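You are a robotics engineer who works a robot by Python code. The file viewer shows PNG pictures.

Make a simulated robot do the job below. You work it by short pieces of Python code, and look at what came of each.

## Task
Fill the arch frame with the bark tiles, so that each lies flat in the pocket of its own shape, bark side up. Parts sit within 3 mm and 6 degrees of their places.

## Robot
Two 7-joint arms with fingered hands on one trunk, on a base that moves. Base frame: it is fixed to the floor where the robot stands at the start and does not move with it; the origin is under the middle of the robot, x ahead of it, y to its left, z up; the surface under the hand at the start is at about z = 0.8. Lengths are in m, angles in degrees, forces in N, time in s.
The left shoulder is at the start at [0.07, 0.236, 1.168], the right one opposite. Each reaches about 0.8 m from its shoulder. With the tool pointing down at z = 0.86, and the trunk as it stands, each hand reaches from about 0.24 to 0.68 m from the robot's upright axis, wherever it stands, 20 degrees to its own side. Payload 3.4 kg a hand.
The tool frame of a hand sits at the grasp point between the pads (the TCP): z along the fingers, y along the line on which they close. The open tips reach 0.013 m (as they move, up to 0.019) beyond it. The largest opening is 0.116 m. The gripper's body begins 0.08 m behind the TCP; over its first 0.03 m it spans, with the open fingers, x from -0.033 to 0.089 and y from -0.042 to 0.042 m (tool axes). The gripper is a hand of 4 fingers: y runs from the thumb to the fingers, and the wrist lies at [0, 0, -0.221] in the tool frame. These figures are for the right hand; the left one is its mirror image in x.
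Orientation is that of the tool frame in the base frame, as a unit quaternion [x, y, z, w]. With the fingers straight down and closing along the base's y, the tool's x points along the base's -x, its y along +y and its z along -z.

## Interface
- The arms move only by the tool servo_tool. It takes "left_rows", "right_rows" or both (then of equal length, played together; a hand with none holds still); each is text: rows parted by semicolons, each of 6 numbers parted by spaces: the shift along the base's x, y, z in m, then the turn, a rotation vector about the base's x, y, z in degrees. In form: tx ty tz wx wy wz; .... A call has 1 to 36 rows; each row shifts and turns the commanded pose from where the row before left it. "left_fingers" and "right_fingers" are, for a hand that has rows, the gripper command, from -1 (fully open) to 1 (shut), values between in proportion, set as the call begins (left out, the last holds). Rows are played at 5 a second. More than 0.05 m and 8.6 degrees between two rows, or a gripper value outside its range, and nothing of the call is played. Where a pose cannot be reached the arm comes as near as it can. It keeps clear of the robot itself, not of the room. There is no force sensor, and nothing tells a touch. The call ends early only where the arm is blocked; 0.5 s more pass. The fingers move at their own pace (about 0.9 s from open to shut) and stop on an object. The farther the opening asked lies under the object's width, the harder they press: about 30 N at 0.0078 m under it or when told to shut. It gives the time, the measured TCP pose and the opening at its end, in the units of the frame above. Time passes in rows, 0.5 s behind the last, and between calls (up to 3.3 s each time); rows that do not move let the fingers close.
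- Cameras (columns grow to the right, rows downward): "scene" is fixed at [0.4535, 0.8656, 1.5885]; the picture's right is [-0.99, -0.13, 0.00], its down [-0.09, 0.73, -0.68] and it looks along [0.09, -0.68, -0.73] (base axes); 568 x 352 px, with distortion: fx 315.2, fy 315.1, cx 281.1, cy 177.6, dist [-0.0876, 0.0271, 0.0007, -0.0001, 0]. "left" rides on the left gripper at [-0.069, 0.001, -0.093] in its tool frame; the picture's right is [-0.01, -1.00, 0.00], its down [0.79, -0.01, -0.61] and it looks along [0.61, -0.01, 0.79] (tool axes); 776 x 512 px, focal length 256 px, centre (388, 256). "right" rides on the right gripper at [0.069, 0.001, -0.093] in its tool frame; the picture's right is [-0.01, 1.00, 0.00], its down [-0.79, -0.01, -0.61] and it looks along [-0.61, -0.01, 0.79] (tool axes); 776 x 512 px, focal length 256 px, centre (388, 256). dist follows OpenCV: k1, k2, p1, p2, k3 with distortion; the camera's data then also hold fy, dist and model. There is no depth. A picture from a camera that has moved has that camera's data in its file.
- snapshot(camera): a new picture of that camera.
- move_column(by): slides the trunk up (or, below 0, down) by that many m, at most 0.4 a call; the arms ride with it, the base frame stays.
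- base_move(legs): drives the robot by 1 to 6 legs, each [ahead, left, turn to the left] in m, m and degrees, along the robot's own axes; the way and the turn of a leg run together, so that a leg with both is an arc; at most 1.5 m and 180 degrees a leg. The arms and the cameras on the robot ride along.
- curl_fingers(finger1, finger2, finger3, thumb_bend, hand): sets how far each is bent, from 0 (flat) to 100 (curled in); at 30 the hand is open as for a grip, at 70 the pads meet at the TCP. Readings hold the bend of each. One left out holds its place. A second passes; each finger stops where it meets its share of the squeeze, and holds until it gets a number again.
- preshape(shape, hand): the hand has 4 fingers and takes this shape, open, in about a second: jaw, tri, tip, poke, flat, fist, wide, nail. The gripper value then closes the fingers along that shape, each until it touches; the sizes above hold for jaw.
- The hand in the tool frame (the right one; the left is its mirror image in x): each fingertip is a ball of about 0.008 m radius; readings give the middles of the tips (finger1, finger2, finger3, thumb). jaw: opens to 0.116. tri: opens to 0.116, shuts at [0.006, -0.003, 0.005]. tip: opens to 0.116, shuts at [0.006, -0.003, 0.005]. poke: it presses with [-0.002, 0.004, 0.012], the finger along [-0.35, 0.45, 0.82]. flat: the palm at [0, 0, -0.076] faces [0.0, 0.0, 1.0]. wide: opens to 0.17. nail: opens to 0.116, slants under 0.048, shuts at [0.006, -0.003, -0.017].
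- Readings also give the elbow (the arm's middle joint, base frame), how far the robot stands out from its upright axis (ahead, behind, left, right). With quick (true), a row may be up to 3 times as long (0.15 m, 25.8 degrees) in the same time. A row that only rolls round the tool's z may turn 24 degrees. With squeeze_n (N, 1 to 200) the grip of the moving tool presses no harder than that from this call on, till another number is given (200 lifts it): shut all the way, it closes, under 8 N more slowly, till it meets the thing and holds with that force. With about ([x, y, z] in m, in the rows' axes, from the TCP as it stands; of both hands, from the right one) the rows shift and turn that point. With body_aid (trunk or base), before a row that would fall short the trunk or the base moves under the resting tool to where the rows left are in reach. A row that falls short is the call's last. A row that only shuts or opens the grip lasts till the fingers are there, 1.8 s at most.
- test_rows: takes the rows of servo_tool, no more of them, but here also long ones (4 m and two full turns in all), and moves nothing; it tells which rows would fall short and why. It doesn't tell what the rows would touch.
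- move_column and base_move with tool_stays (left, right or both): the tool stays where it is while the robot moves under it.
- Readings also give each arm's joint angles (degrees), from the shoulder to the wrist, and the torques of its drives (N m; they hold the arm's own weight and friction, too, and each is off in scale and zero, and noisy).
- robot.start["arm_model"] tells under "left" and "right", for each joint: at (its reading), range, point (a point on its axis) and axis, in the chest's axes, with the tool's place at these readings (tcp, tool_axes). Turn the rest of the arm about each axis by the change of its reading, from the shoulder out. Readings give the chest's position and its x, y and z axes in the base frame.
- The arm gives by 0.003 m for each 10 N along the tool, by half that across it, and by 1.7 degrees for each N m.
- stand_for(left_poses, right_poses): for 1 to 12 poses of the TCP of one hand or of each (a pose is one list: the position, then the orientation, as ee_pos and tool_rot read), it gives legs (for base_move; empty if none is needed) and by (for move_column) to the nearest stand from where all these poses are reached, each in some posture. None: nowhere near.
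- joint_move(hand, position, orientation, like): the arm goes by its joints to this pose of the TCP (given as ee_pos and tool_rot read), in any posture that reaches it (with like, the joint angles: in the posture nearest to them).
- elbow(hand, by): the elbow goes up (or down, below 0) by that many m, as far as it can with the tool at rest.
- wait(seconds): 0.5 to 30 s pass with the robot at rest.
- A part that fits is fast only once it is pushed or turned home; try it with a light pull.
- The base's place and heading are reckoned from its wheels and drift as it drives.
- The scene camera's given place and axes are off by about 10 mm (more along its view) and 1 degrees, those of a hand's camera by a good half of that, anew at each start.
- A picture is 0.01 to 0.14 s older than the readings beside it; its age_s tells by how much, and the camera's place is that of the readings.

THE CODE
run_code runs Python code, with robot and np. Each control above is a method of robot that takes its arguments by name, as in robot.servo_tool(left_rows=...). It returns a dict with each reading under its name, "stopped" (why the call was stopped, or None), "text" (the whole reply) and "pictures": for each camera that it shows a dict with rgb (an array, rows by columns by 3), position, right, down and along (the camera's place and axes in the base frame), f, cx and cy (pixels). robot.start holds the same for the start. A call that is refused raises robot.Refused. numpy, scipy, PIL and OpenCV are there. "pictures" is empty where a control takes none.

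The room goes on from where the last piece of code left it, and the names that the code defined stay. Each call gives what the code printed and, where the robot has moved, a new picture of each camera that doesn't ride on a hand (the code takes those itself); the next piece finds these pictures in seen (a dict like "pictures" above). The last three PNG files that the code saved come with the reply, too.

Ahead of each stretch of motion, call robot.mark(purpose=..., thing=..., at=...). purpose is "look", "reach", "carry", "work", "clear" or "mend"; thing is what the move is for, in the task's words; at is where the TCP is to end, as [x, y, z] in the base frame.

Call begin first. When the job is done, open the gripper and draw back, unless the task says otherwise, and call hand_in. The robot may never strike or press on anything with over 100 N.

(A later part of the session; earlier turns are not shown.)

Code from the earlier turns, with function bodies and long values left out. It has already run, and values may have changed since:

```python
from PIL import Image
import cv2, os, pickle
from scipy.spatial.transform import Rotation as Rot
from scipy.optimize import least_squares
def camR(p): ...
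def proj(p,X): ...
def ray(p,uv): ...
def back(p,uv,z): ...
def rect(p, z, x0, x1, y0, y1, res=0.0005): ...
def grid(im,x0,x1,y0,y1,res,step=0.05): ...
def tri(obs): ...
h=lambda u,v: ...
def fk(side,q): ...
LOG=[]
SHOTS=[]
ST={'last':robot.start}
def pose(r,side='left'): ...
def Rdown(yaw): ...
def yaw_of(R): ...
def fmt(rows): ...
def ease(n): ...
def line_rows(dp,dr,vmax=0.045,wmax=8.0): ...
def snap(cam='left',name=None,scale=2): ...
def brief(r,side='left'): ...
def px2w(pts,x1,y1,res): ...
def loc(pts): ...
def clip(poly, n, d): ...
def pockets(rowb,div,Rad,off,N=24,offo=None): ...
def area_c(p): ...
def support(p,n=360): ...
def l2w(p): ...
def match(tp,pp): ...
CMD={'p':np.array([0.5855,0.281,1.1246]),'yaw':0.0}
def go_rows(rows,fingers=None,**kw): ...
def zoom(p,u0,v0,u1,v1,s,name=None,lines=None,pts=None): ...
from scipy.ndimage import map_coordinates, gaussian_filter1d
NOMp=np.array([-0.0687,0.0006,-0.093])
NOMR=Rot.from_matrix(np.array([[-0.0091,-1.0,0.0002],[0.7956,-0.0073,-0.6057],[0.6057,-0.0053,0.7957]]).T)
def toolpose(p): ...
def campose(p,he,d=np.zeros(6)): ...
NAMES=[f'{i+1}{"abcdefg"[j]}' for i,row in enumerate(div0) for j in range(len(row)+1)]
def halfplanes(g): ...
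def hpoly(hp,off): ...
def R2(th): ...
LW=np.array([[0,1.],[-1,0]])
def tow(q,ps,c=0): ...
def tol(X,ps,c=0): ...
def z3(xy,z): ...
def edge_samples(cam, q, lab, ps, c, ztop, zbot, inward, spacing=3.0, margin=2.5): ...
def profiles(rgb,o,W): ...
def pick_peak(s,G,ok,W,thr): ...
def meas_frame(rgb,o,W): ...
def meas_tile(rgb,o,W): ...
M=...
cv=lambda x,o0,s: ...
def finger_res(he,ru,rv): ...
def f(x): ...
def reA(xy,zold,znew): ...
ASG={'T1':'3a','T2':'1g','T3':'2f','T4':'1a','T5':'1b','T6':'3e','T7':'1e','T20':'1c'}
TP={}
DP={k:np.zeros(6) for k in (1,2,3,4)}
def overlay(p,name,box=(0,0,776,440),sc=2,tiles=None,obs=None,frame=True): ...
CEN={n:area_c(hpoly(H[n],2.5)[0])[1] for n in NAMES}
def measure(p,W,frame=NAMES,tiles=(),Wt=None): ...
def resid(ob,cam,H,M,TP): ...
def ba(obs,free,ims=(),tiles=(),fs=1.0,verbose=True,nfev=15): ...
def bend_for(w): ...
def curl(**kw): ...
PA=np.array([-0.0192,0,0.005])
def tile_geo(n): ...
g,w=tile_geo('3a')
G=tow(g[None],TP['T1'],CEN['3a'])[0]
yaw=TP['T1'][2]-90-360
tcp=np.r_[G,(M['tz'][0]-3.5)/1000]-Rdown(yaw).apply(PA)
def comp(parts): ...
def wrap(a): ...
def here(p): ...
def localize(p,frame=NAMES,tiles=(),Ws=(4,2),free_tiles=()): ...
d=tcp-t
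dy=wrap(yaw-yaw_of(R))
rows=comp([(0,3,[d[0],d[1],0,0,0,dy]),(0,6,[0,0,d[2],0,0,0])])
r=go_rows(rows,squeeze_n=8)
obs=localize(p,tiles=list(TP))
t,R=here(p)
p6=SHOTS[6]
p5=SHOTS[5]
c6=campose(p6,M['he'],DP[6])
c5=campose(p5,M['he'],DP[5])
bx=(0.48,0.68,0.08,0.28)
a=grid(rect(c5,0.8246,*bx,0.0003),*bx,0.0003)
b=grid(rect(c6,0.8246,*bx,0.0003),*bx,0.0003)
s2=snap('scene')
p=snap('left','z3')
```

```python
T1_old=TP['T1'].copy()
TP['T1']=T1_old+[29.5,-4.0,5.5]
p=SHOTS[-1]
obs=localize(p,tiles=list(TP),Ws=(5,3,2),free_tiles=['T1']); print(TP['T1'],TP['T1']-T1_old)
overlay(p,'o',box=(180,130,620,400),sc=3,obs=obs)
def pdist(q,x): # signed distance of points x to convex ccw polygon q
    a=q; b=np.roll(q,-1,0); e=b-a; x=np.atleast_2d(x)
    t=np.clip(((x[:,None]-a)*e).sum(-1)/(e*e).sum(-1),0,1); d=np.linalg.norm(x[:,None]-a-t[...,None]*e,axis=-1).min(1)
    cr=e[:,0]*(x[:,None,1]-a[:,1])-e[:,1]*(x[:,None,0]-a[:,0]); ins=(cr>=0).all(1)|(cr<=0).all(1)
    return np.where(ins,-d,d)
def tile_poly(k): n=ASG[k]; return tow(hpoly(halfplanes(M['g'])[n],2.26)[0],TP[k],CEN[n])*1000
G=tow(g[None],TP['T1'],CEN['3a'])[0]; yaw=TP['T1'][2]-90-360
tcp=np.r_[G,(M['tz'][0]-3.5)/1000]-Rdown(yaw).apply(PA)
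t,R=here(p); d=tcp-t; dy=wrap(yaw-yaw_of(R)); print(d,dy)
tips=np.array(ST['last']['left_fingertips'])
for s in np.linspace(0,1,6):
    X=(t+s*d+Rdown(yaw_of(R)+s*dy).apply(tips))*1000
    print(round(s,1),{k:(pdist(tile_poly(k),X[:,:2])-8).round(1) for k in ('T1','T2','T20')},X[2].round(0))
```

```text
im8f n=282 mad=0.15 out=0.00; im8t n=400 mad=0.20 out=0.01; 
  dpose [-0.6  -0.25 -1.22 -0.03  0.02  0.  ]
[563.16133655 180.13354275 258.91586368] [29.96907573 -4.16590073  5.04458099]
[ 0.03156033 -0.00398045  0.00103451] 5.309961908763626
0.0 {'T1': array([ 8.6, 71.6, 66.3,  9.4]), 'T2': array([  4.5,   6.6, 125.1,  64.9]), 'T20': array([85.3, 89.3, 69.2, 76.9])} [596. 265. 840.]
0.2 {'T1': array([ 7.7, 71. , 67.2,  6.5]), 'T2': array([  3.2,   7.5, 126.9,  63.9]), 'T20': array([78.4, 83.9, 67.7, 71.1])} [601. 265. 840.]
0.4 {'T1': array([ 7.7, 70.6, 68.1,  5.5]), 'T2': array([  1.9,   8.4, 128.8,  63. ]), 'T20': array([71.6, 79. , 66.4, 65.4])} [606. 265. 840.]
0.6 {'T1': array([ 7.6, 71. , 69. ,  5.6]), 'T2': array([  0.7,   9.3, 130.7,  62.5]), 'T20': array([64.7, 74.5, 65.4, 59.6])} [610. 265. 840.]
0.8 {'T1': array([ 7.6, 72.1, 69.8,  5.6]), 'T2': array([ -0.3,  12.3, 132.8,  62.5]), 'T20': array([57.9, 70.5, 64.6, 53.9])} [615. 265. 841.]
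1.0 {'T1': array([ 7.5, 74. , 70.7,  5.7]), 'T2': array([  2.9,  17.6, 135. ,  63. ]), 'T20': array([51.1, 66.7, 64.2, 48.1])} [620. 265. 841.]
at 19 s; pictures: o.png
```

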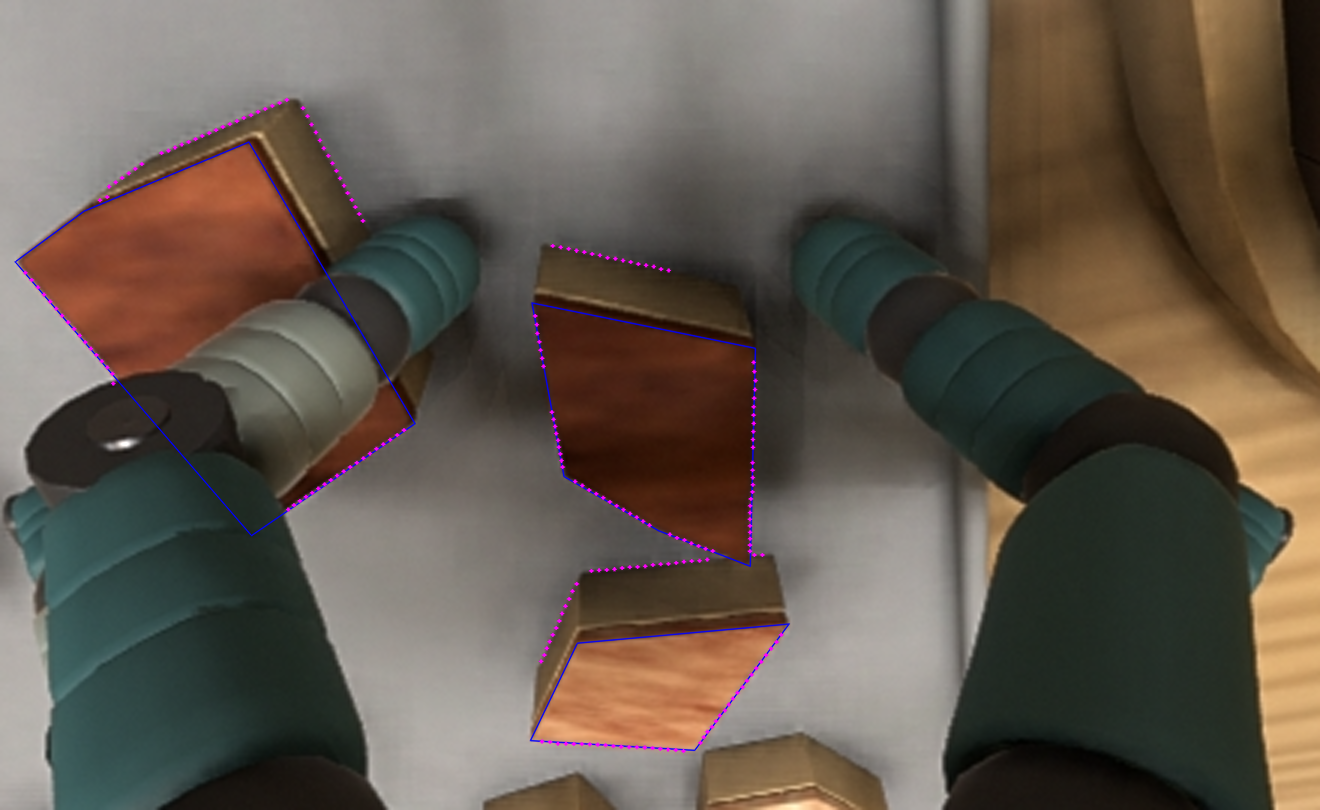

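```python
TP['T1o']=T1_old; ASG['T1o']='3a'
TRAY=['T1','T2','T3','T4','T5','T6','T7','T20']
OBS={}
for i in (2,3,4): OBS[i]=measure(SHOTS[i],2,tiles=['T1o']+TRAY[1:],Wt=3)
OBS[6]=measure(SHOTS[6],2,tiles=TRAY,Wt=3)
def reba(free=('he','g','fp','fz','tz'),ims=None,nfev=8):
    ims=ims or sorted(OBS); obs=sum([OBS[i] for i in ims],[])
    ba(obs,list(free),ims,sorted({o['k'] for o in obs if o['kind']=='t'}),fs=0.5,nfev=nfev)
    for k in ('he','fp','fz','tz'): print(k,M[k].round(2))
    print({k:DP[k].round(2).tolist() for k in ims})
reba()
g,w=tile_geo('3a')
G=tow(g[None],TP['T1'],CEN['3a'])[0]; yaw=TP['T1'][2]-90-360
tcp=np.r_[G,(M['tz'][0]-3.5)/1000]-Rdown(yaw).apply(PA)
t,R=here(SHOTS[6]); d=tcp-t; dy=wrap(yaw-yaw_of(R)); print(d,dy)
robot.mark(purpose='mend',thing='bark tile that lay shifted',at=list(tcp))
rows=comp([(0,4,[d[0],0,d[2],0,0,dy]),(2,2,[0,d[1],0,0,0,0])])
r=go_rows(rows); print(r['left_fingertips'])
p=snap('left'); obs=localize(p,tiles=TRAY); t,R=here(p); print((t-tcp)*1000,wrap(yaw_of(R)-yaw))
overlay(p,'o',obs=obs,tiles=TRAY)
```

```text
im2f n=666 mad=0.17 out=0.03; im2t n=320 mad=0.14 out=0.03; im3f n=522 mad=0.15 out=0.00; im3t n=190 mad=0.31 out=0.09; im4f n=737 mad=0.08 out=0.00; im4t n=396 mad=0.13 out=0.01; im6f n=305 mad=0.10 out=0.00; im6t n=399 mad=0.13 out=0.01; 
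he [-7.68  3.38 -4.67  0.64  0.13  0.08 -0.05 -0.2  -0.06]
fp [479.87 434.04   0.15]
fz [831.42   7.18   1.54   0.22]
tz [825.52  19.39   2.35   2.33  -0.02]
{2: [-0.25, -0.6, 0.09, -0.04, 0.02, -0.03], 3: [0.03, 0.4, 0.31, 0.0, -0.01, -0.02], 4: [0.56, 0.33, 0.19, -0.01, 0.04, 0.04], 6: [-0.33, -0.13, -0.58, -0.02, 0.01, 0.01]}
[ 0.03128325 -0.00391864  0.00133573] 5.299466441297227
t 20.4 stop None pos [0.5846 0.1738 0.8273] yaw 168.75 ztool [-0.004  0.002 -1.   ] w 0.0482 q [78.9, 47.9, -97.5, 107.5, 77.9, -77.5, -39.8] chest [0.1499, -0.0011, 1.165] base [0.1497, 0.0011, -0.1]
[[-0.0193, 0.0323, 0.0052], [0.0181, 0.093, -0.0109], [0.0188, -0.0954, -0.0147], [-0.0196, -0.0305, 0.0049]]
im9f n=232 mad=0.14 out=0.00; im9t n=493 mad=0.29 out=0.25; 
  dpose [-0.06 -0.03 -0.07 -0.13 -0.07 -0.08]
[ 1.41213576 -0.79894428 -0.11309095] -0.27318379599682885
at 20 s; pictures: scene, o.png
```

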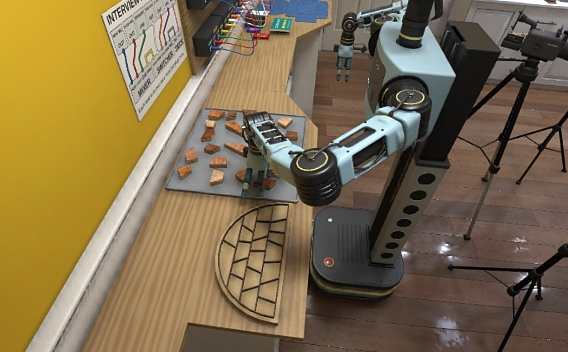

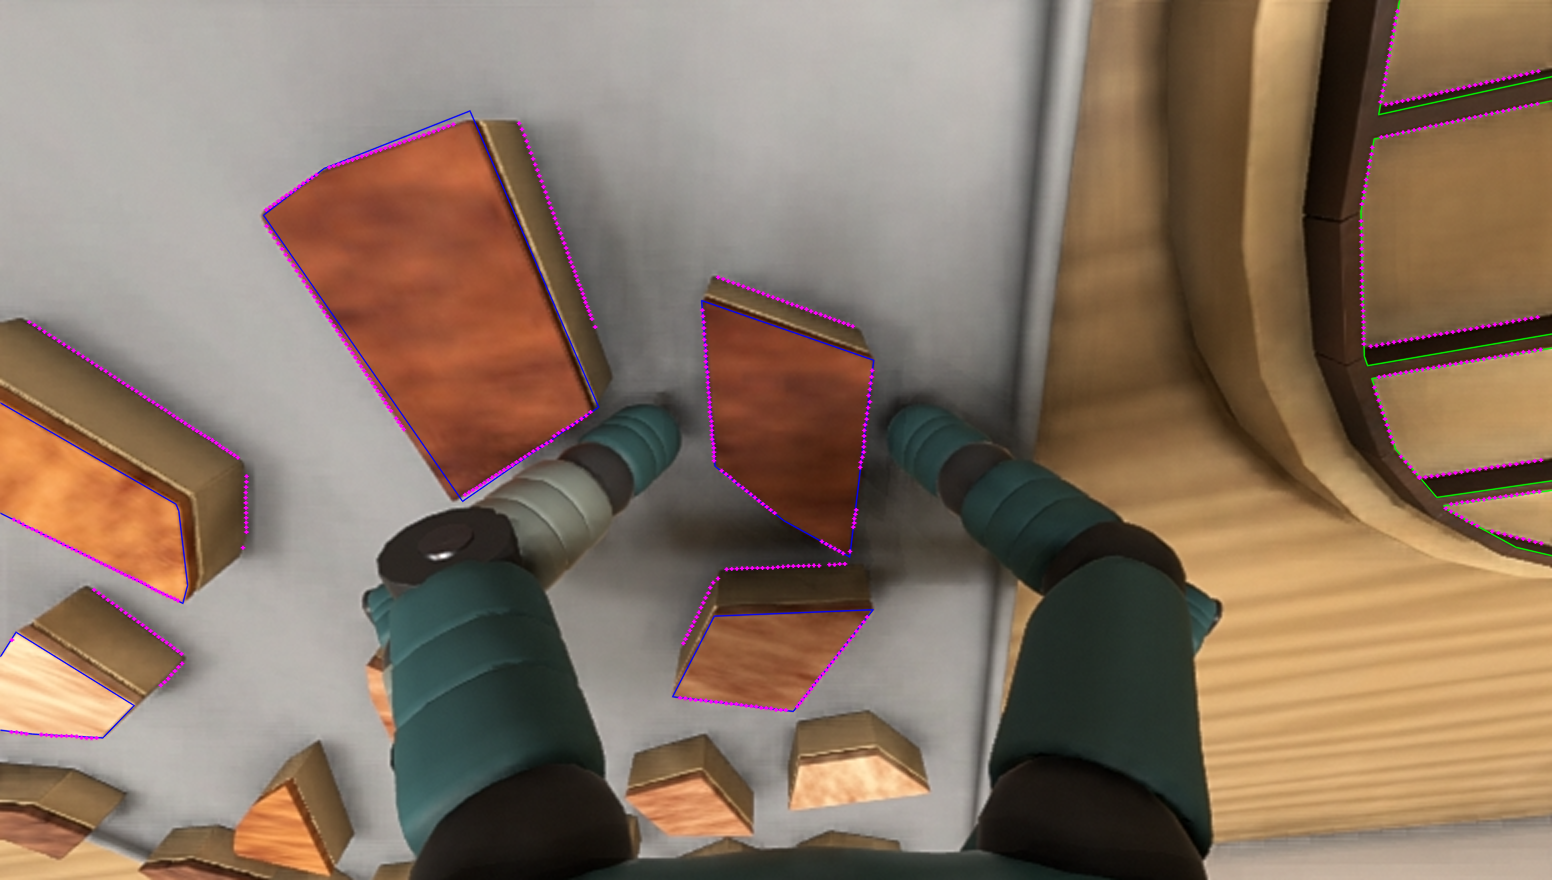

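```python
TP['T2o']=TP['T2'].copy(); ASG['T2o']='1g'
def rekey(old,new):
    for i in OBS:
        for o in OBS[i]:
            if o.get('k')==old: o['k']=new
rekey('T2','T2o')
obs=localize(p,tiles=TRAY,free_tiles=['T2']); OBS[p['id']]=obs; print(TP['T2']-TP['T2o'])
robot.mark(purpose='reach',thing='bark tile',at=list(tcp))
b=bend_for(w-9)
r=curl(finger1=b,thumb_bend=b)
pg=snap('left')
def fork(k):
    kk=k+'_%d'%len(TP); TP[kk]=TP[k].copy(); ASG[kk]=ASG[k]; rekey(k,kk); return kk
k0=fork('T1')
obs=localize(pg,tiles=TRAY,free_tiles=['T1']); print(TP['T1']-TP[k0]); OBS[pg['id']]=obs
overlay(pg,'o',box=(280,110,500,330),sc=5,obs=obs,tiles=TRAY)
```

```text
im9f n=234 mad=0.12 out=0.00; im9t n=530 mad=0.16 out=0.00; 
  dpose [-0.07 -0.09 -0.05 -0.11 -0.04 -0.07]
[ 0.30753303 -1.4920216  -1.44438859]
t 21.8 stop None pos [0.5846 0.174  0.8272] yaw 168.86 ztool [-0.004  0.002 -1.   ] w 0.0313 q [78.9, 47.9, -97.5, 107.5, 77.8, -77.5, -39.7] chest [0.1499, -0.0011, 1.165] base [0.1497, 0.0011, -0.1]
tips [[-0.0188, 0.0259, 0.005], [0.0181, 0.093, -0.0109], [0.0188, -0.0954, -0.0147], [-0.0187, -0.0212, 0.0042]] [58.0, 0.0, 0.0, 61.0]
im10f n=235 mad=0.10 out=0.00; im10t n=503 mad=0.16 out=0.00; 
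  dpose [-0.1  -0.08 -0.04  0.01 -0.07 -0.07]
[-0.65612269 -2.42734326 -0.82733906]
at 22 s; pictures: scene, o.png
```

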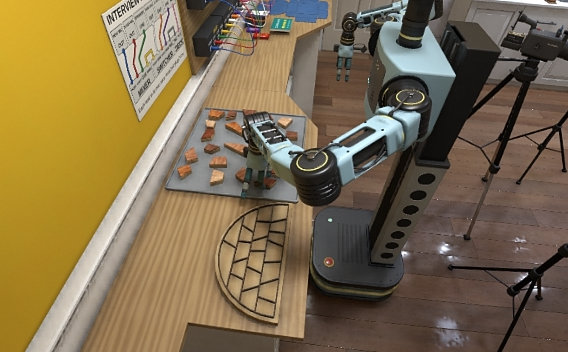

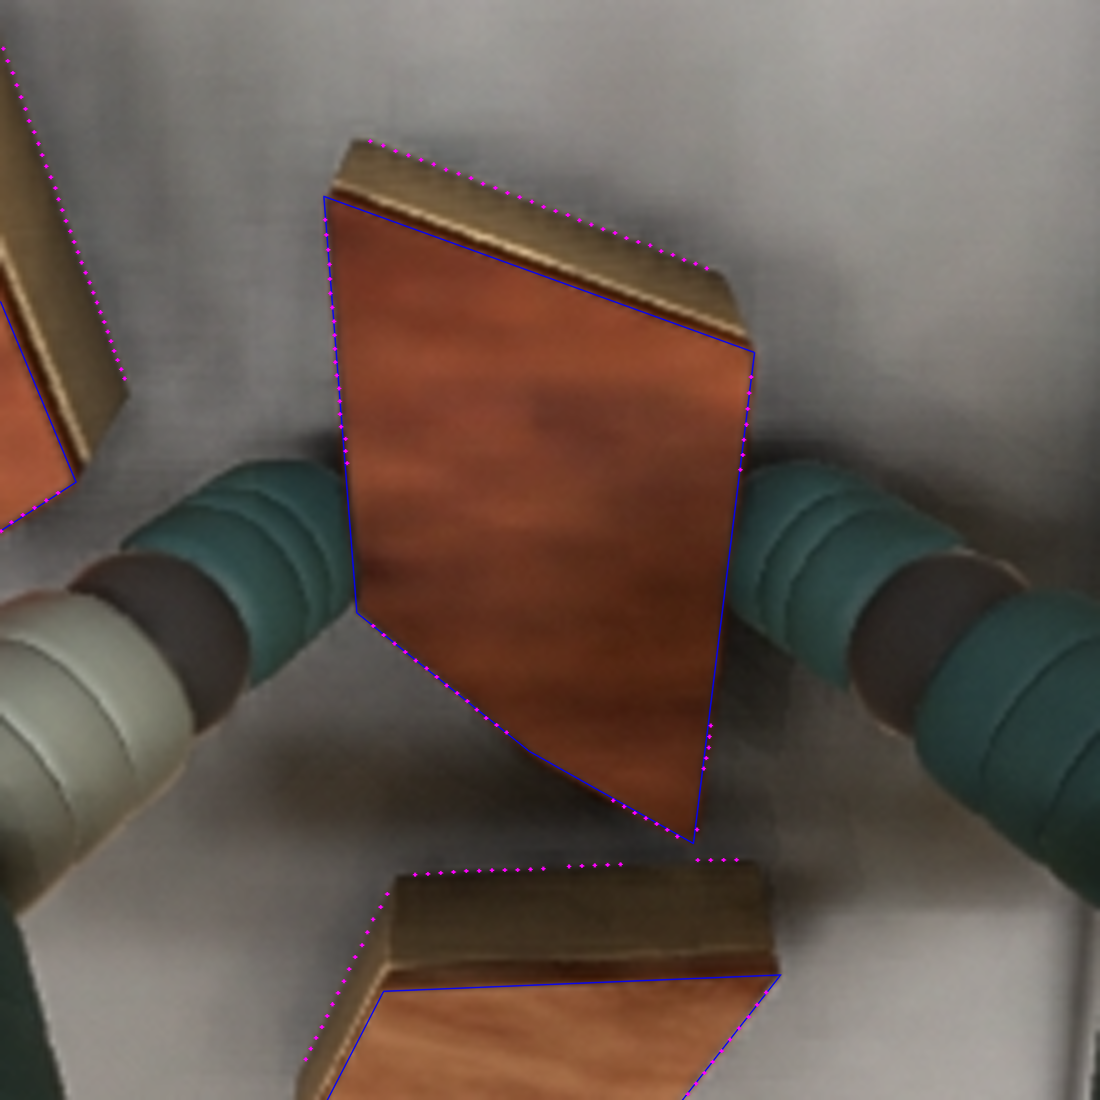

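```python
def Tm(t,R): T=np.eye(4); T[:3,:3]=R.as_matrix(); T[:3,3]=t; return T
def Ttile(ps,z): return Tm([ps[0]/1000,ps[1]/1000,z/1000],Rot.from_euler('z',ps[2],degrees=True))
def pocket_pose(n): return np.r_[tow(CEN[n][None],M['fp'])[0]*1000,M['fp'][2]]
def zseat(): return M['fz'][0]-M['fz'][1]+M['tz'][1]
HELD={}
def set_held(k,p):
    HELD.clear(); HELD.update(k=k,n=ASG[k],p=p,T=np.linalg.inv(Tm(*here(p)))@Ttile(TP[k],M['tz'][0])); HELD['T0']=HELD['T'].copy()
def tool_for(n,lift,T=None):
    Tt=Ttile(pocket_pose(n),zseat()+lift)@np.linalg.inv(HELD['T'] if T is None else T); return Tt[:3,3],Rot.from_matrix(Tt[:3,:3])
def carry_rows(d,dy,up,down,nup=4,ndown=4):
    L=np.linalg.norm(d[:2]); n=max(4,int(np.ceil(max(L/0.046,abs(dy)/8.4)*1.25)))
    while True:
        s=max(nup-2,0) if up>0.005 else 0
        parts=[(s,n,[d[0],d[1],0,0,0,dy]),(0,nup,[0,0,up,0,0,0]),(max(s+n-(ndown-3),0),ndown,[0,0,d[2]-up,0,0,0])]
        rows=comp(parts); a=np.array(rows)
        if np.linalg.norm(a[:,:3],axis=1).max()<0.0495 and np.abs(a[:,5]).max()<8.55: return rows
        n+=1
set_held('T1',pg)
t,R=here(pg); tt,Rt=tool_for('3a',15); d=tt-t; dy=wrap(yaw_of(Rt)-yaw_of(R)); print(tt,yaw_of(Rt),d,dy)
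rows=carry_rows(d,dy,0.058,0); print(len(rows),np.cumsum(rows,0).round(3)[[0,1,2,3,4,-5,-4,-3,-2,-1]])
tr=robot.test_rows(left_rows=fmt(rows)); print(tr['text'])
if tr['text'].startswith('every row'):
    robot.mark(purpose='carry',thing='bark tile to its pocket',at=list(tool_for('3a',1)[0]))
    r=go_rows(rows); print(r['left_fingertips'])
    ph=snap('left'); obs=localize(ph); 
def held_lines(p,T=None,col=(0,0,255)):
    cam=campose(p,M['he'],DP[p['id']]); n=HELD['n']; q=hpoly(halfplanes(M['g'])[n],M['tz'][2])[0]; xy=(q-CEN[n])@LW.T/1000
    Tw=Tm(cam['tcp'],cam['R'])@(HELD['T'] if T is None else T)
    return [(proj(cam,z3(xy,z)@Tw[:3,:3].T+Tw[:3,3]),c) for z,c in ((0.,col),(-M['tz'][1],(0,255,255)))]
def show_held(p,name='o',box=(240,60,540,340),sc=4,obs=None):
    cam=campose(p,M['he'],DP[p['id']]); H=halfplanes(M['g'])
    ln=[(proj(cam,z3(tow(hpoly(H[n],M['fz'][2])[0],M['fp']),M['fz'][0])),(0,255,0)) for n in [HELD['n']]]
    return zoom(p,*box,sc,name,ln+held_lines(p),[(o['uv'],(255,0,255)) for o in obs or []])
show_held(ph,obs=obs); overlay(ph,'o2',tiles=[],obs=obs)
```

```text
[0.58399287 0.56050815 0.85996878] -89.19687504635664 [-0.00021551  0.3863294   0.03310731] 102.06641674130316
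21 [[  0.      0.      0.012   0.      0.      0.   ]
 [  0.      0.      0.029   0.      0.      0.   ]
 [ -0.      0.014   0.046   0.      0.      3.763]
 [ -0.      0.032   0.058   0.      0.      8.572]
 [ -0.      0.054   0.058   0.      0.     14.278]
 [ -0.      0.372   0.058   0.      0.     98.304]
 [ -0.      0.386   0.053   0.      0.    102.066]
 [ -0.      0.386   0.046   0.      0.    102.066]
 [ -0.      0.386   0.038   0.      0.    102.066]
 [ -0.      0.386   0.033   0.      0.    102.066]]
every row is in reach
left fingertips at the last pose, as now bent (base frame): [[0.609, 0.542, 0.855], [0.676, 0.581, 0.871], [0.489, 0.577, 0.875], [0.563, 0.541, 0.855]]
t 27.1 stop None pos [0.5825 0.5609 0.8623] yaw -88.86 ztool [-0.004  0.007 -1.   ] w 0.0316 q [75.4, 80.4, -87.8, 74.8, 90.5, -77.6, -4.5] chest [0.1498, -0.0001, 1.1663] base [0.1497, 0.0012, -0.1]
[[-0.019, 0.0253, 0.0048], [0.0181, 0.093, -0.0109], [0.0188, -0.0954, -0.0147], [-0.0191, -0.0206, 0.0032]]
im11f n=702 mad=0.17 out=0.00; 
  dpose [-0.83 -0.36 -0.13 -0.04 -0.01  0.06]
at 27 s; pictures: scene, o.png, o2.png
```

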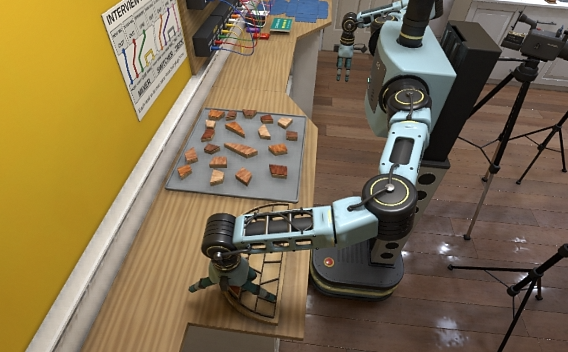

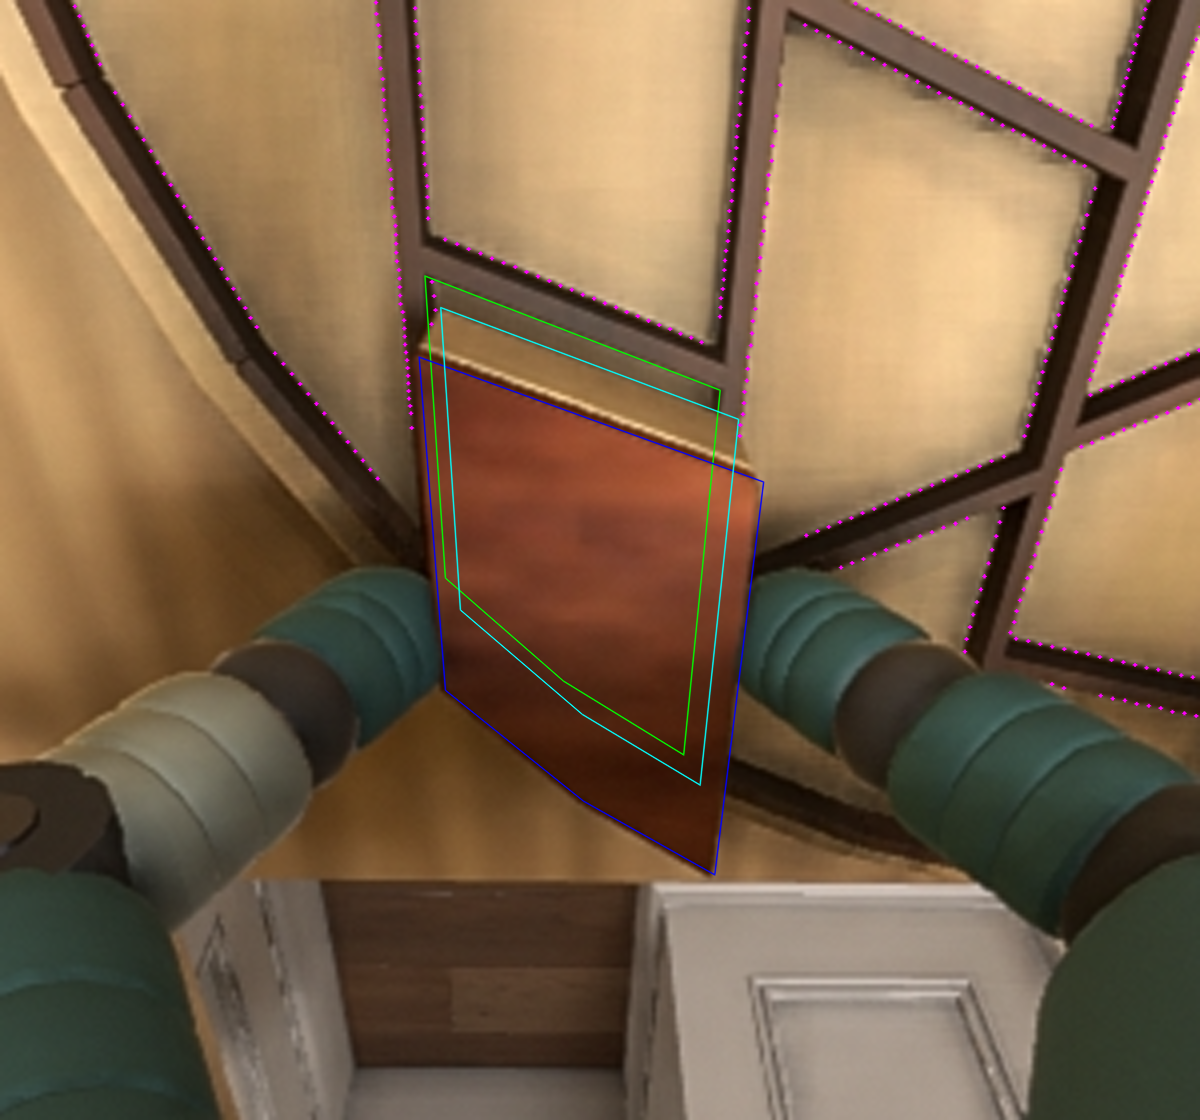

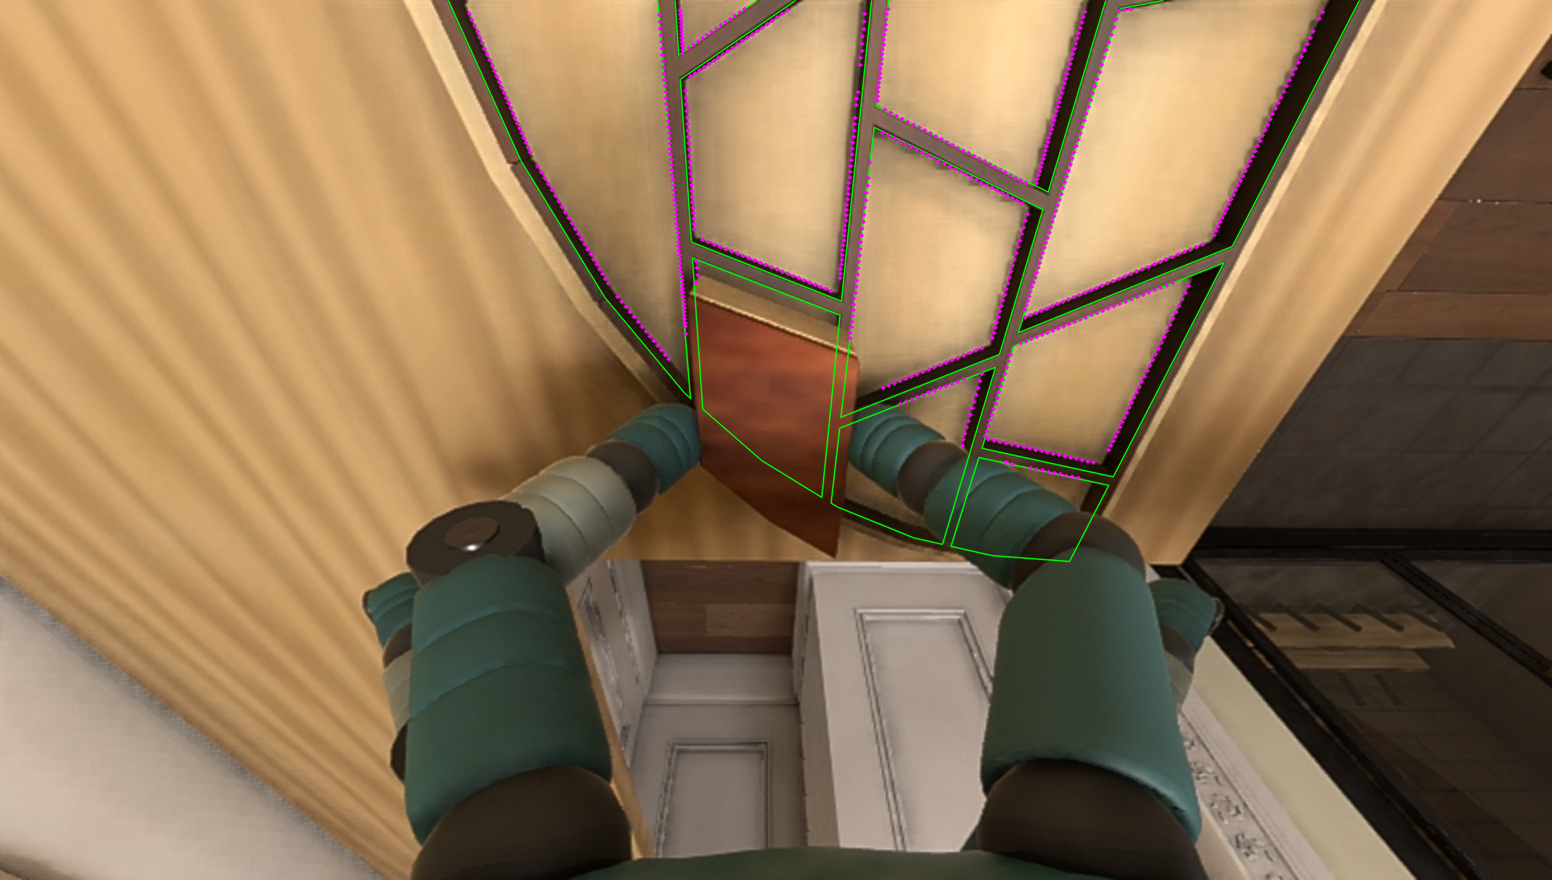

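```python
from scipy.ndimage import gaussian_filter
def camtool():
    he=M['he']; Rc=(Rot.from_rotvec(np.radians(he[3:6]))*NOMR).as_matrix()
    return dict(position=NOMp+he[:3]/1000,right=Rc[:,0],down=Rc[:,1],along=Rc[:,2],f=255.6+he[6],cx=387.5+he[7],cy=255.5+he[8])
def app(T,X): return X@T[:3,:3].T+T[:3,3]
def held_samples(n,T):
    cam=camtool(); q=hpoly(halfplanes(M['g'])[n],M['tz'][2])[0]; xy=(q-CEN[n])@LW.T/1000; cl=app(np.linalg.inv(T),cam['position']); out=[]
    for i in range(len(xy)):
        a,b=xy[i],xy[(i+1)%len(xy)]; Ln=np.linalg.norm(b-a)
        if Ln<0.006: continue
        t=(b-a)/Ln; nn=np.array([t[1],-t[0]]); dd=(cl[:2]-a)@nn
        m=int((Ln-0.003)/0.0012); pts=a+(0.0015+(np.arange(m)+.5)*(Ln-0.003)/m)[:,None]*t
        kinds=[(0,0.)] if dd<0.004 else ([(1,-3.0),(2,-M['tz'][1])] if dd>0.018 else [(2,-M['tz'][1])])
        for kd,z in kinds:
            X=z3(pts,z); uv=proj(cam,app(T,X)); tt=uv[-1]-uv[0]; tt/=np.linalg.norm(tt); ni=np.array([tt[1],-tt[0]])
            if (proj(cam,app(T,X[0]+np.r_[nn,0]*1e-4))-uv[0])@ni<0: ni=-ni
            out.append(np.c_[uv,np.tile(ni,(m,1)),np.full(m,i),np.full(m,kd),X])
    return np.vstack(out)
def meas_held(rgb,o,W):
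    s,pr=profiles(rgb,o,W); dG=gaussian_filter1d(pr,2,axis=1,order=1)*4
    ci=np.roll(pr,7,1); co=np.roll(pr,-7,1); dv=co-ci; dv/=np.linalg.norm(dv,axis=-1,keepdims=True)+1e-6; G=(dG*dv).sum(-1)
    ch=lambda c:np.stack([c[...,1]/(c[...,0]+3),c[...,2]/(c[...,0]+3)],-1)
    ref=pr[:,0:4].mean(1)[:,None]
    ok=(np.linalg.norm(ch(ci)-ch(ref),axis=-1)<0.13)&(np.abs(np.log((ci.sum(-1)+10)/(ref.sum(-1)+10)))<0.4)&(ci[...,0]>1.1*ci[...,1])
    Gs=G/(20+np.minimum(ci.mean(-1),co.mean(-1)))*60
    d0,k0=pick_peak(s,G,ok&(Gs>5),W,4)
    Y=pr[...,1]; G1=gaussian_filter1d(Y,2,axis=1,order=1)*4
    d1,k1=pick_peak(s,G1,(co[...,1]/(co[...,0]+3)>0.68),W,5)
    return np.where(o[:,5]==1,d1,d0),np.where(o[:,5]==1,k1,k0)
def hp_img(rgb,mask):
    Y=np.log(gaussian_filter(rgb.astype(float)@[.45,.45,.1],0.7)+8); m=mask.astype(float)
    return Y-gaussian_filter(Y*m,3.5)/np.maximum(gaussian_filter(m,3.5),1e-3)
def top_mask(n,T,inset):
    q=hpoly(halfplanes(M['g'])[n],M['tz'][2]+inset)[0]; uv=proj(camtool(),app(T,z3((q-CEN[n])@LW.T/1000,0.)))
    m=np.zeros((512,776),np.uint8); cv2.fillPoly(m,[np.round(uv*16).astype(np.int32)],1,cv2.LINE_8,4); return m>0
def dT(x,piv=PA):
    R=Rot.from_rotvec(np.radians(x[3:])); return Tm(piv+x[:3]/1000-R.apply(piv),R)
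def refit_held(p,Ws=(3,1.5),sig=(.4,1,.4,1.5,5,1.5),x0=None,verbose=True):
    n=HELD['n']; T0=HELD['T0']; cam=camtool(); p0=HELD['p']
    o0=held_samples(n,T0); d0,k0=meas_held(p0['rgb'],o0,2.0)
    bias={}
    for e in np.unique(o0[o0[:,5]==1,4]):
        sel=(o0[:,4]==e)&(o0[:,5]==1)&k0
        if sel.sum()>4: bias[e]=np.median(d0[sel])
    m0=top_mask(n,T0,1.5); I0=hp_img(p0['rgb'],m0); vv,uu=np.nonzero(top_mask(n,T0,2.2)); sel=(vv+uu)%2==0; vv,uu=vv[sel],uu[sel]
    Ti=np.linalg.inv(T0); rr=ray(cam,np.c_[uu,vv].astype(float))@Ti[:3,:3].T; c0=app(Ti,cam['position']); Xt=c0-rr*(c0[2]/rr[:,2])[:,None]; ref=I0[vv,uu]
    x=np.zeros(6) if x0 is None else np.array(x0,float)
    for W in Ws:
        T=dT(x)@T0; o=held_samples(n,T); d,ok=meas_held(p['rgb'],o,W)
        ok&=(o[:,5]!=1)|np.isin(o[:,4],list(bias)); o=o[ok]; d=d[ok]-np.array([bias[e] if k==1 else 0 for e,k in o[:,4:6]])
        uvm=o[:,:2]+d[:,None]*o[:,2:4]; I1=hp_img(p['rgb'],top_mask(n,T,1.5))
        def f(x,raw=False):
            T=dT(x)@T0; r=((proj(cam,app(T,o[:,6:9]))-uvm)*o[:,2:4]).sum(1)
            uv=proj(cam,app(T,Xt)); cur=map_coordinates(I1,[uv[:,1],uv[:,0]],order=1); cur=cur/cur.std(); rt=cur-ref/ref.std()
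            if raw: return r,1-np.mean(rt**2)/2
            return np.r_[np.sign(r)*np.sqrt(np.log1p((r/0.4)**2))*0.4/0.5*np.where(o[:,5]==2,0.5,1),rt*0.5,x/np.array(sig)]
        def jac(x):
            return np.stack([(f(x+e*0.02)-f(x-e*0.02))/0.04 for e in np.eye(6)],1)
        x=least_squares(f,x,jac,max_nfev=20).x
    r,ncc=f(x,True); HELD['T']=dT(x)@T0; HELD['x']=x; HELD['uv']=uvm
    HELD['q']=dict(ncc=ncc,n=int((abs(r)<0.7).sum()),mad=1.48*np.median(abs(r)))
    if verbose: print('  in hand',x.round(2),'edges',[(int(k),int((o[:,5]==k).sum()),round(1.48*np.median(abs(r[o[:,5]==k])),2)) for k in np.unique(o[:,5])],'ncc',round(ncc,2))
    return x
def seat_error(p):
    # where the held tile's underside is, against its pocket
    n=HELD['n']; Tw=Tm(*here(p))@HELD['T']; H=halfplanes(M['g'])[n]
    q=hpoly(H,M['tz'][3])[0]; B=app(Tw,z3((q-CEN[n])@LW.T/1000,-M['tz'][1])); ql=tol(B,M['fp'])
    gap=-(ql@H[:,:2].T-H[:,2]+M['fz'][2]).max()
    cb=app(Tw,np.array([0,0,-M['tz'][1]/1000]))*1000; pp=pocket_pose(n); th=np.degrees(np.arctan2(Tw[1,0]-Tw[0,1],Tw[0,0]+Tw[1,1]))
    zb=B[:,2]*1000-(M['fz'][0]-M['fz'][1])
    e=dict(dxy=cb[:2]-pp[:2],dth=wrap(th-pp[2]),lift=cb[2]-(M['fz'][0]-M['fz'][1]),lo=zb.min(),hi=zb.max(),gap=gap,tilt=np.degrees(Tw[:2,2]),c=cb/1000)
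    print('  seat',{k:np.round(v,2).tolist() for k,v in e.items() if k!='c'}); return e
OBS[ph['id']]=obs
Told=Tm(*here(pg))@HELD['T0']
reba(ims=[2,3,4,6,9,10,11])
set_held('T1',pg)
refit_held(pg); refit_held(ph); e=seat_error(ph)
show_held(ph,obs=[dict(uv=HELD['uv'])],box=(310,110,470,300),sc=6)
```

```text
im2f n=666 mad=0.17 out=0.03; im2t n=320 mad=0.16 out=0.03; im3f n=522 mad=0.15 out=0.00; im3t n=190 mad=0.31 out=0.08; im4f n=737 mad=0.09 out=0.00; im4t n=396 mad=0.14 out=0.01; im6f n=305 mad=0.10 out=0.00; im6t n=399 mad=0.14 out=0.01; im9f n=234 mad=0.09 out=0.00; im9t n=530 mad=0.11 out=0.00; im10f n=235 mad=0.09 out=0.00; im10t n=503 mad=0.12 out=0.00; im11f n=702 mad=0.10 out=0.00; 
he [-7.65  3.25 -4.66  0.63  0.14  0.16 -0.18 -0.27  0.04]
fp [480.24 434.38   0.08]
fz [831.41   7.16   1.54   0.21]
tz [825.42  19.38   2.3    2.39  -0.01]
{2: [-0.19, -0.56, 0.16, -0.03, 0.02, -0.02], 3: [0.16, 0.55, 0.43, 0.0, -0.01, -0.02], 4: [0.64, 0.42, 0.18, 0.02, 0.05, 0.07], 6: [-0.31, -0.06, -0.6, 0.02, 0.03, 0.04], 9: [-0.03, -0.08, -0.07, -0.06, -0.02, -0.04], 10: [-0.06, -0.06, -0.06, 0.06, -0.04, -0.03], 11: [-0.19, -0.19, -0.03, -0.01, -0.03, -0.01]}
  in hand [ 0.07 -0.01  0.06  0.22  0.37 -0.07] edges [(0, 99, np.float64(0.26)), (1, 26, np.float64(0.04)), (2, 26, np.float64(0.09))] ncc 1.0
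  in hand [ 0.22  0.45  0.13  0.71  1.06 -0.15] edges [(0, 98, np.float64(0.2)), (1, 26, np.float64(0.11)), (2, 26, np.float64(0.12))] ncc 0.9
  seat {'dxy': [-1.7, 0.34], 'dth': 0.45, 'lift': 16.5, 'lo': 15.5, 'hi': 17.69, 'gap': -1.13, 'tilt': [0.7, -1.59]}
at 27 s; pictures: o.png
```

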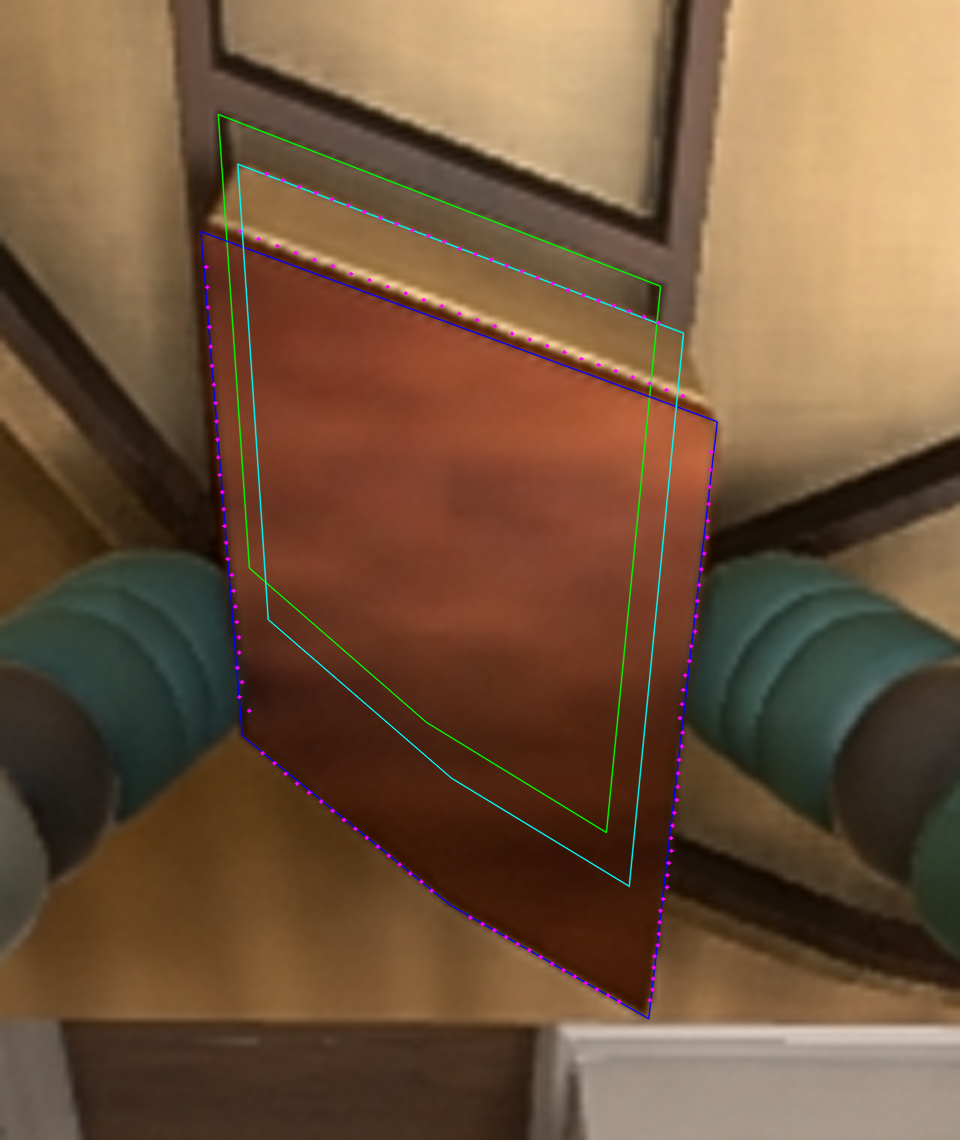

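```python
def corr_vec(p,e):
    t,R=here(p); v=t-e['c']; sh=Rot.from_euler('z',-e['dth'],degrees=True).apply(v)-v
    return np.array([-e['dxy'][0]/1000+sh[0],-e['dxy'][1]/1000+sh[1],0,0,0,-e['dth']])
def look_held(frame=None,x0=None):
    p=snap('left'); obs=localize(p,frame=frame or [n for n in NAMES if n not in PLACED and n!=HELD['n']],Ws=(4,2)); refit_held(p,x0=x0); return p,seat_error(p)
PLACED=[]
v=corr_vec(ph,e); dz=-(e['lo']-8.8)/1000
t0_,R0_=here(ph)
r=go_rows(comp([(0,2,v),(0,3,[0,0,dz,0,0,0])])); print(r['left_fingertips'])
p,e=look_held(); t1,R1=here(p); print('asked',v[:2]*1000,dz*1000,v[5],'got',(t1-t0_)*1000,wrap(yaw_of(R1)-yaw_of(R0_)))
show_held(p,obs=[dict(uv=HELD['uv'])],box=(310,110,470,300),sc=6)
```

```text
t 28.0 stop None pos [0.5866 0.5595 0.8556] yaw -89.35 ztool [-0.003 -0.003 -1.   ] w 0.0316 q [74.6, 79.4, -88.0, 73.3, 91.2, -76.7, -5.7] chest [0.1499, 0.0, 1.1663] base [0.1497, 0.0012, -0.1]
[[-0.019, 0.0253, 0.0048], [0.0181, 0.093, -0.0109], [0.0188, -0.0954, -0.0147], [-0.0191, -0.0206, 0.0032]]
im12f n=658 mad=0.09 out=0.00; 
  dpose [-0.48  0.18 -0.1   0.02  0.   -0.02]
  in hand [ 0.21  0.46  0.09  0.82  1.14 -0.21] edges [(0, 98, np.float64(0.38)), (1, 26, np.float64(0.07)), (2, 23, np.float64(0.23))] ncc 0.9
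  seat {'dxy': [0.72, -0.36], 'dth': 0.02, 'lift': 9.9, 'lo': 9.11, 'hi': 10.82, 'gap': 0.12, 'tilt': [0.75, -1.13]}
asked [ 1.87005646 -0.32835928] -6.697639480750876 -0.4494220445483279 got [ 2.60872887 -0.50016519 -6.83258803] -0.4918243335610555
at 28 s; pictures: scene, o.png
```

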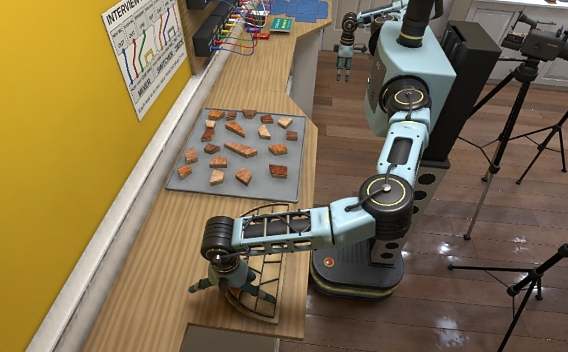

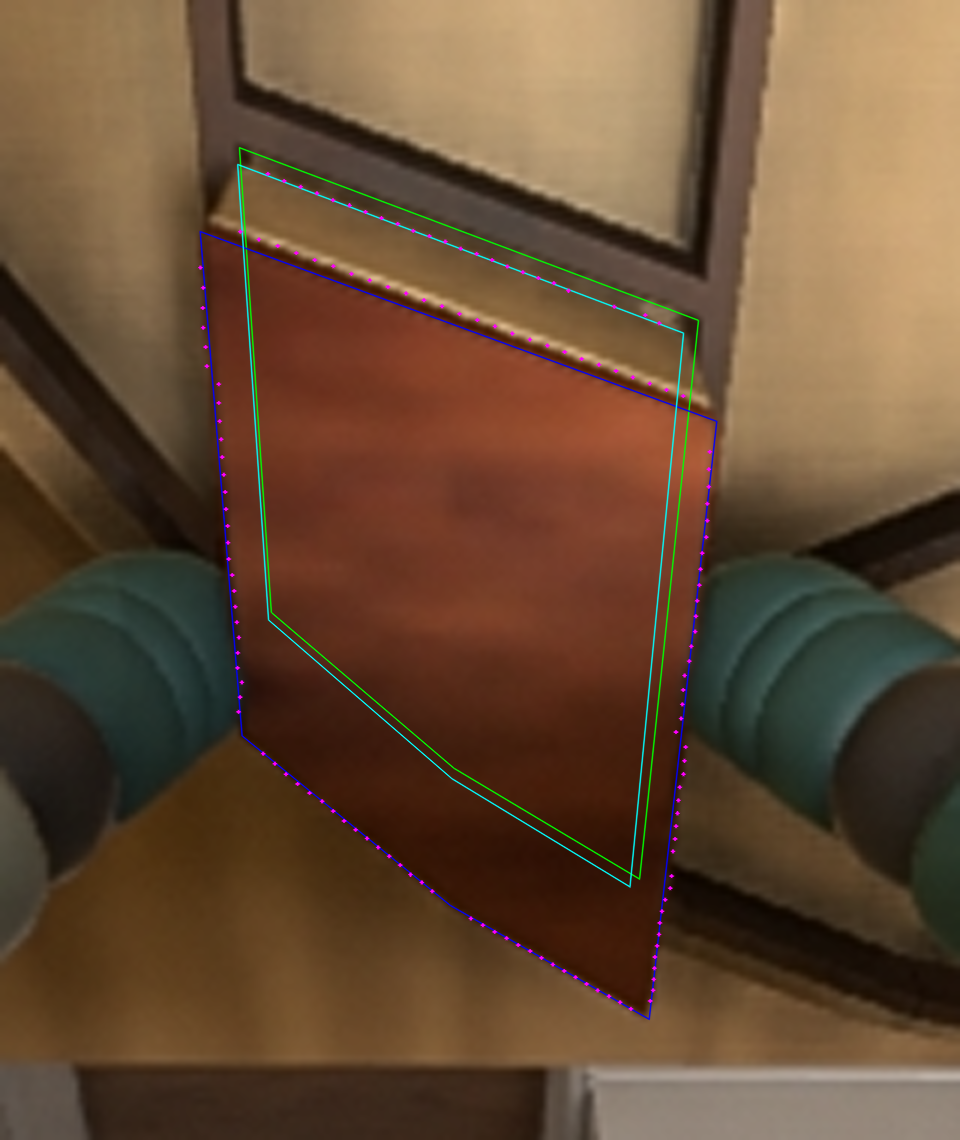

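```python
v=corr_vec(p,e)*0.85; dz=-(e['lo']-0.5)/1000
t0_,R0_=here(p)
rows=[v+[0,0,-0.001,0,0,0],np.array([0,0,-0.002,0,0,0])]+comp([(0,2,[0,0,dz+0.003,0,0,0])])
r=go_rows(rows); print(r['left_fingertips'])
p,e=look_held(); t1,R1=here(p); print('asked',v[:2]*1000,dz*1000,v[5],'got',(t1-t0_)*1000,wrap(yaw_of(R1)-yaw_of(R0_)))
show_held(p,obs=[dict(uv=HELD['uv'])],box=(310,110,470,300),sc=6)
for c,yw,r in LOG: print(((pose(r)[0]-c)*1000).round(1),round(wrap(yaw_of(pose(r)[1])-yw),2))
```

```text
t 29.4 stop None pos [0.5858 0.5602 0.8459] yaw -89.35 ztool [-0.003 -0.003 -1.   ] w 0.0325 q [73.5, 78.8, -88.3, 72.4, 91.5, -75.3, -6.0] chest [0.1496, -0.0002, 1.1664] base [0.1497, 0.0012, -0.1]
[[-0.019, 0.0253, 0.0048], [0.0181, 0.093, -0.0109], [0.0188, -0.0954, -0.0147], [-0.0191, -0.022, 0.0057]]
im13f n=724 mad=0.11 out=0.00; 
  dpose [-0.82  0.42 -0.24  0.02 -0.01 -0.07]
  in hand [ 0.26  0.12  0.23  0.42  1.56 -0.29] edges [(0, 99, np.float64(0.2)), (1, 26, np.float64(0.06)), (2, 26, np.float64(0.6))] ncc 0.9
  seat {'dxy': [0.43, 0.32], 'dth': 0.12, 'lift': 0.58, 'lo': -0.29, 'hi': 1.66, 'gap': 0.31, 'tilt': [0.32, -1.57]}
asked [-0.60603873  0.31042763] -8.612696715534298 -0.02082922171978083 got [-0.08032719  0.50827751 -9.17132998] 0.018826523083589564
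[-1.  -1.5  0.1] -0.1
[-0.7 -1.3  0.9] 0.05
[-1.3  1.1  0.7] -0.13
[ 0.2 -0.4  0.3] -0.24
[-1.7  0.3  2.2] 0.08
[ 0.6 -0.7  2.2] 0.04
[ 0.4 -0.3  1.1] 0.06
at 29 s; pictures: scene, o.png
```

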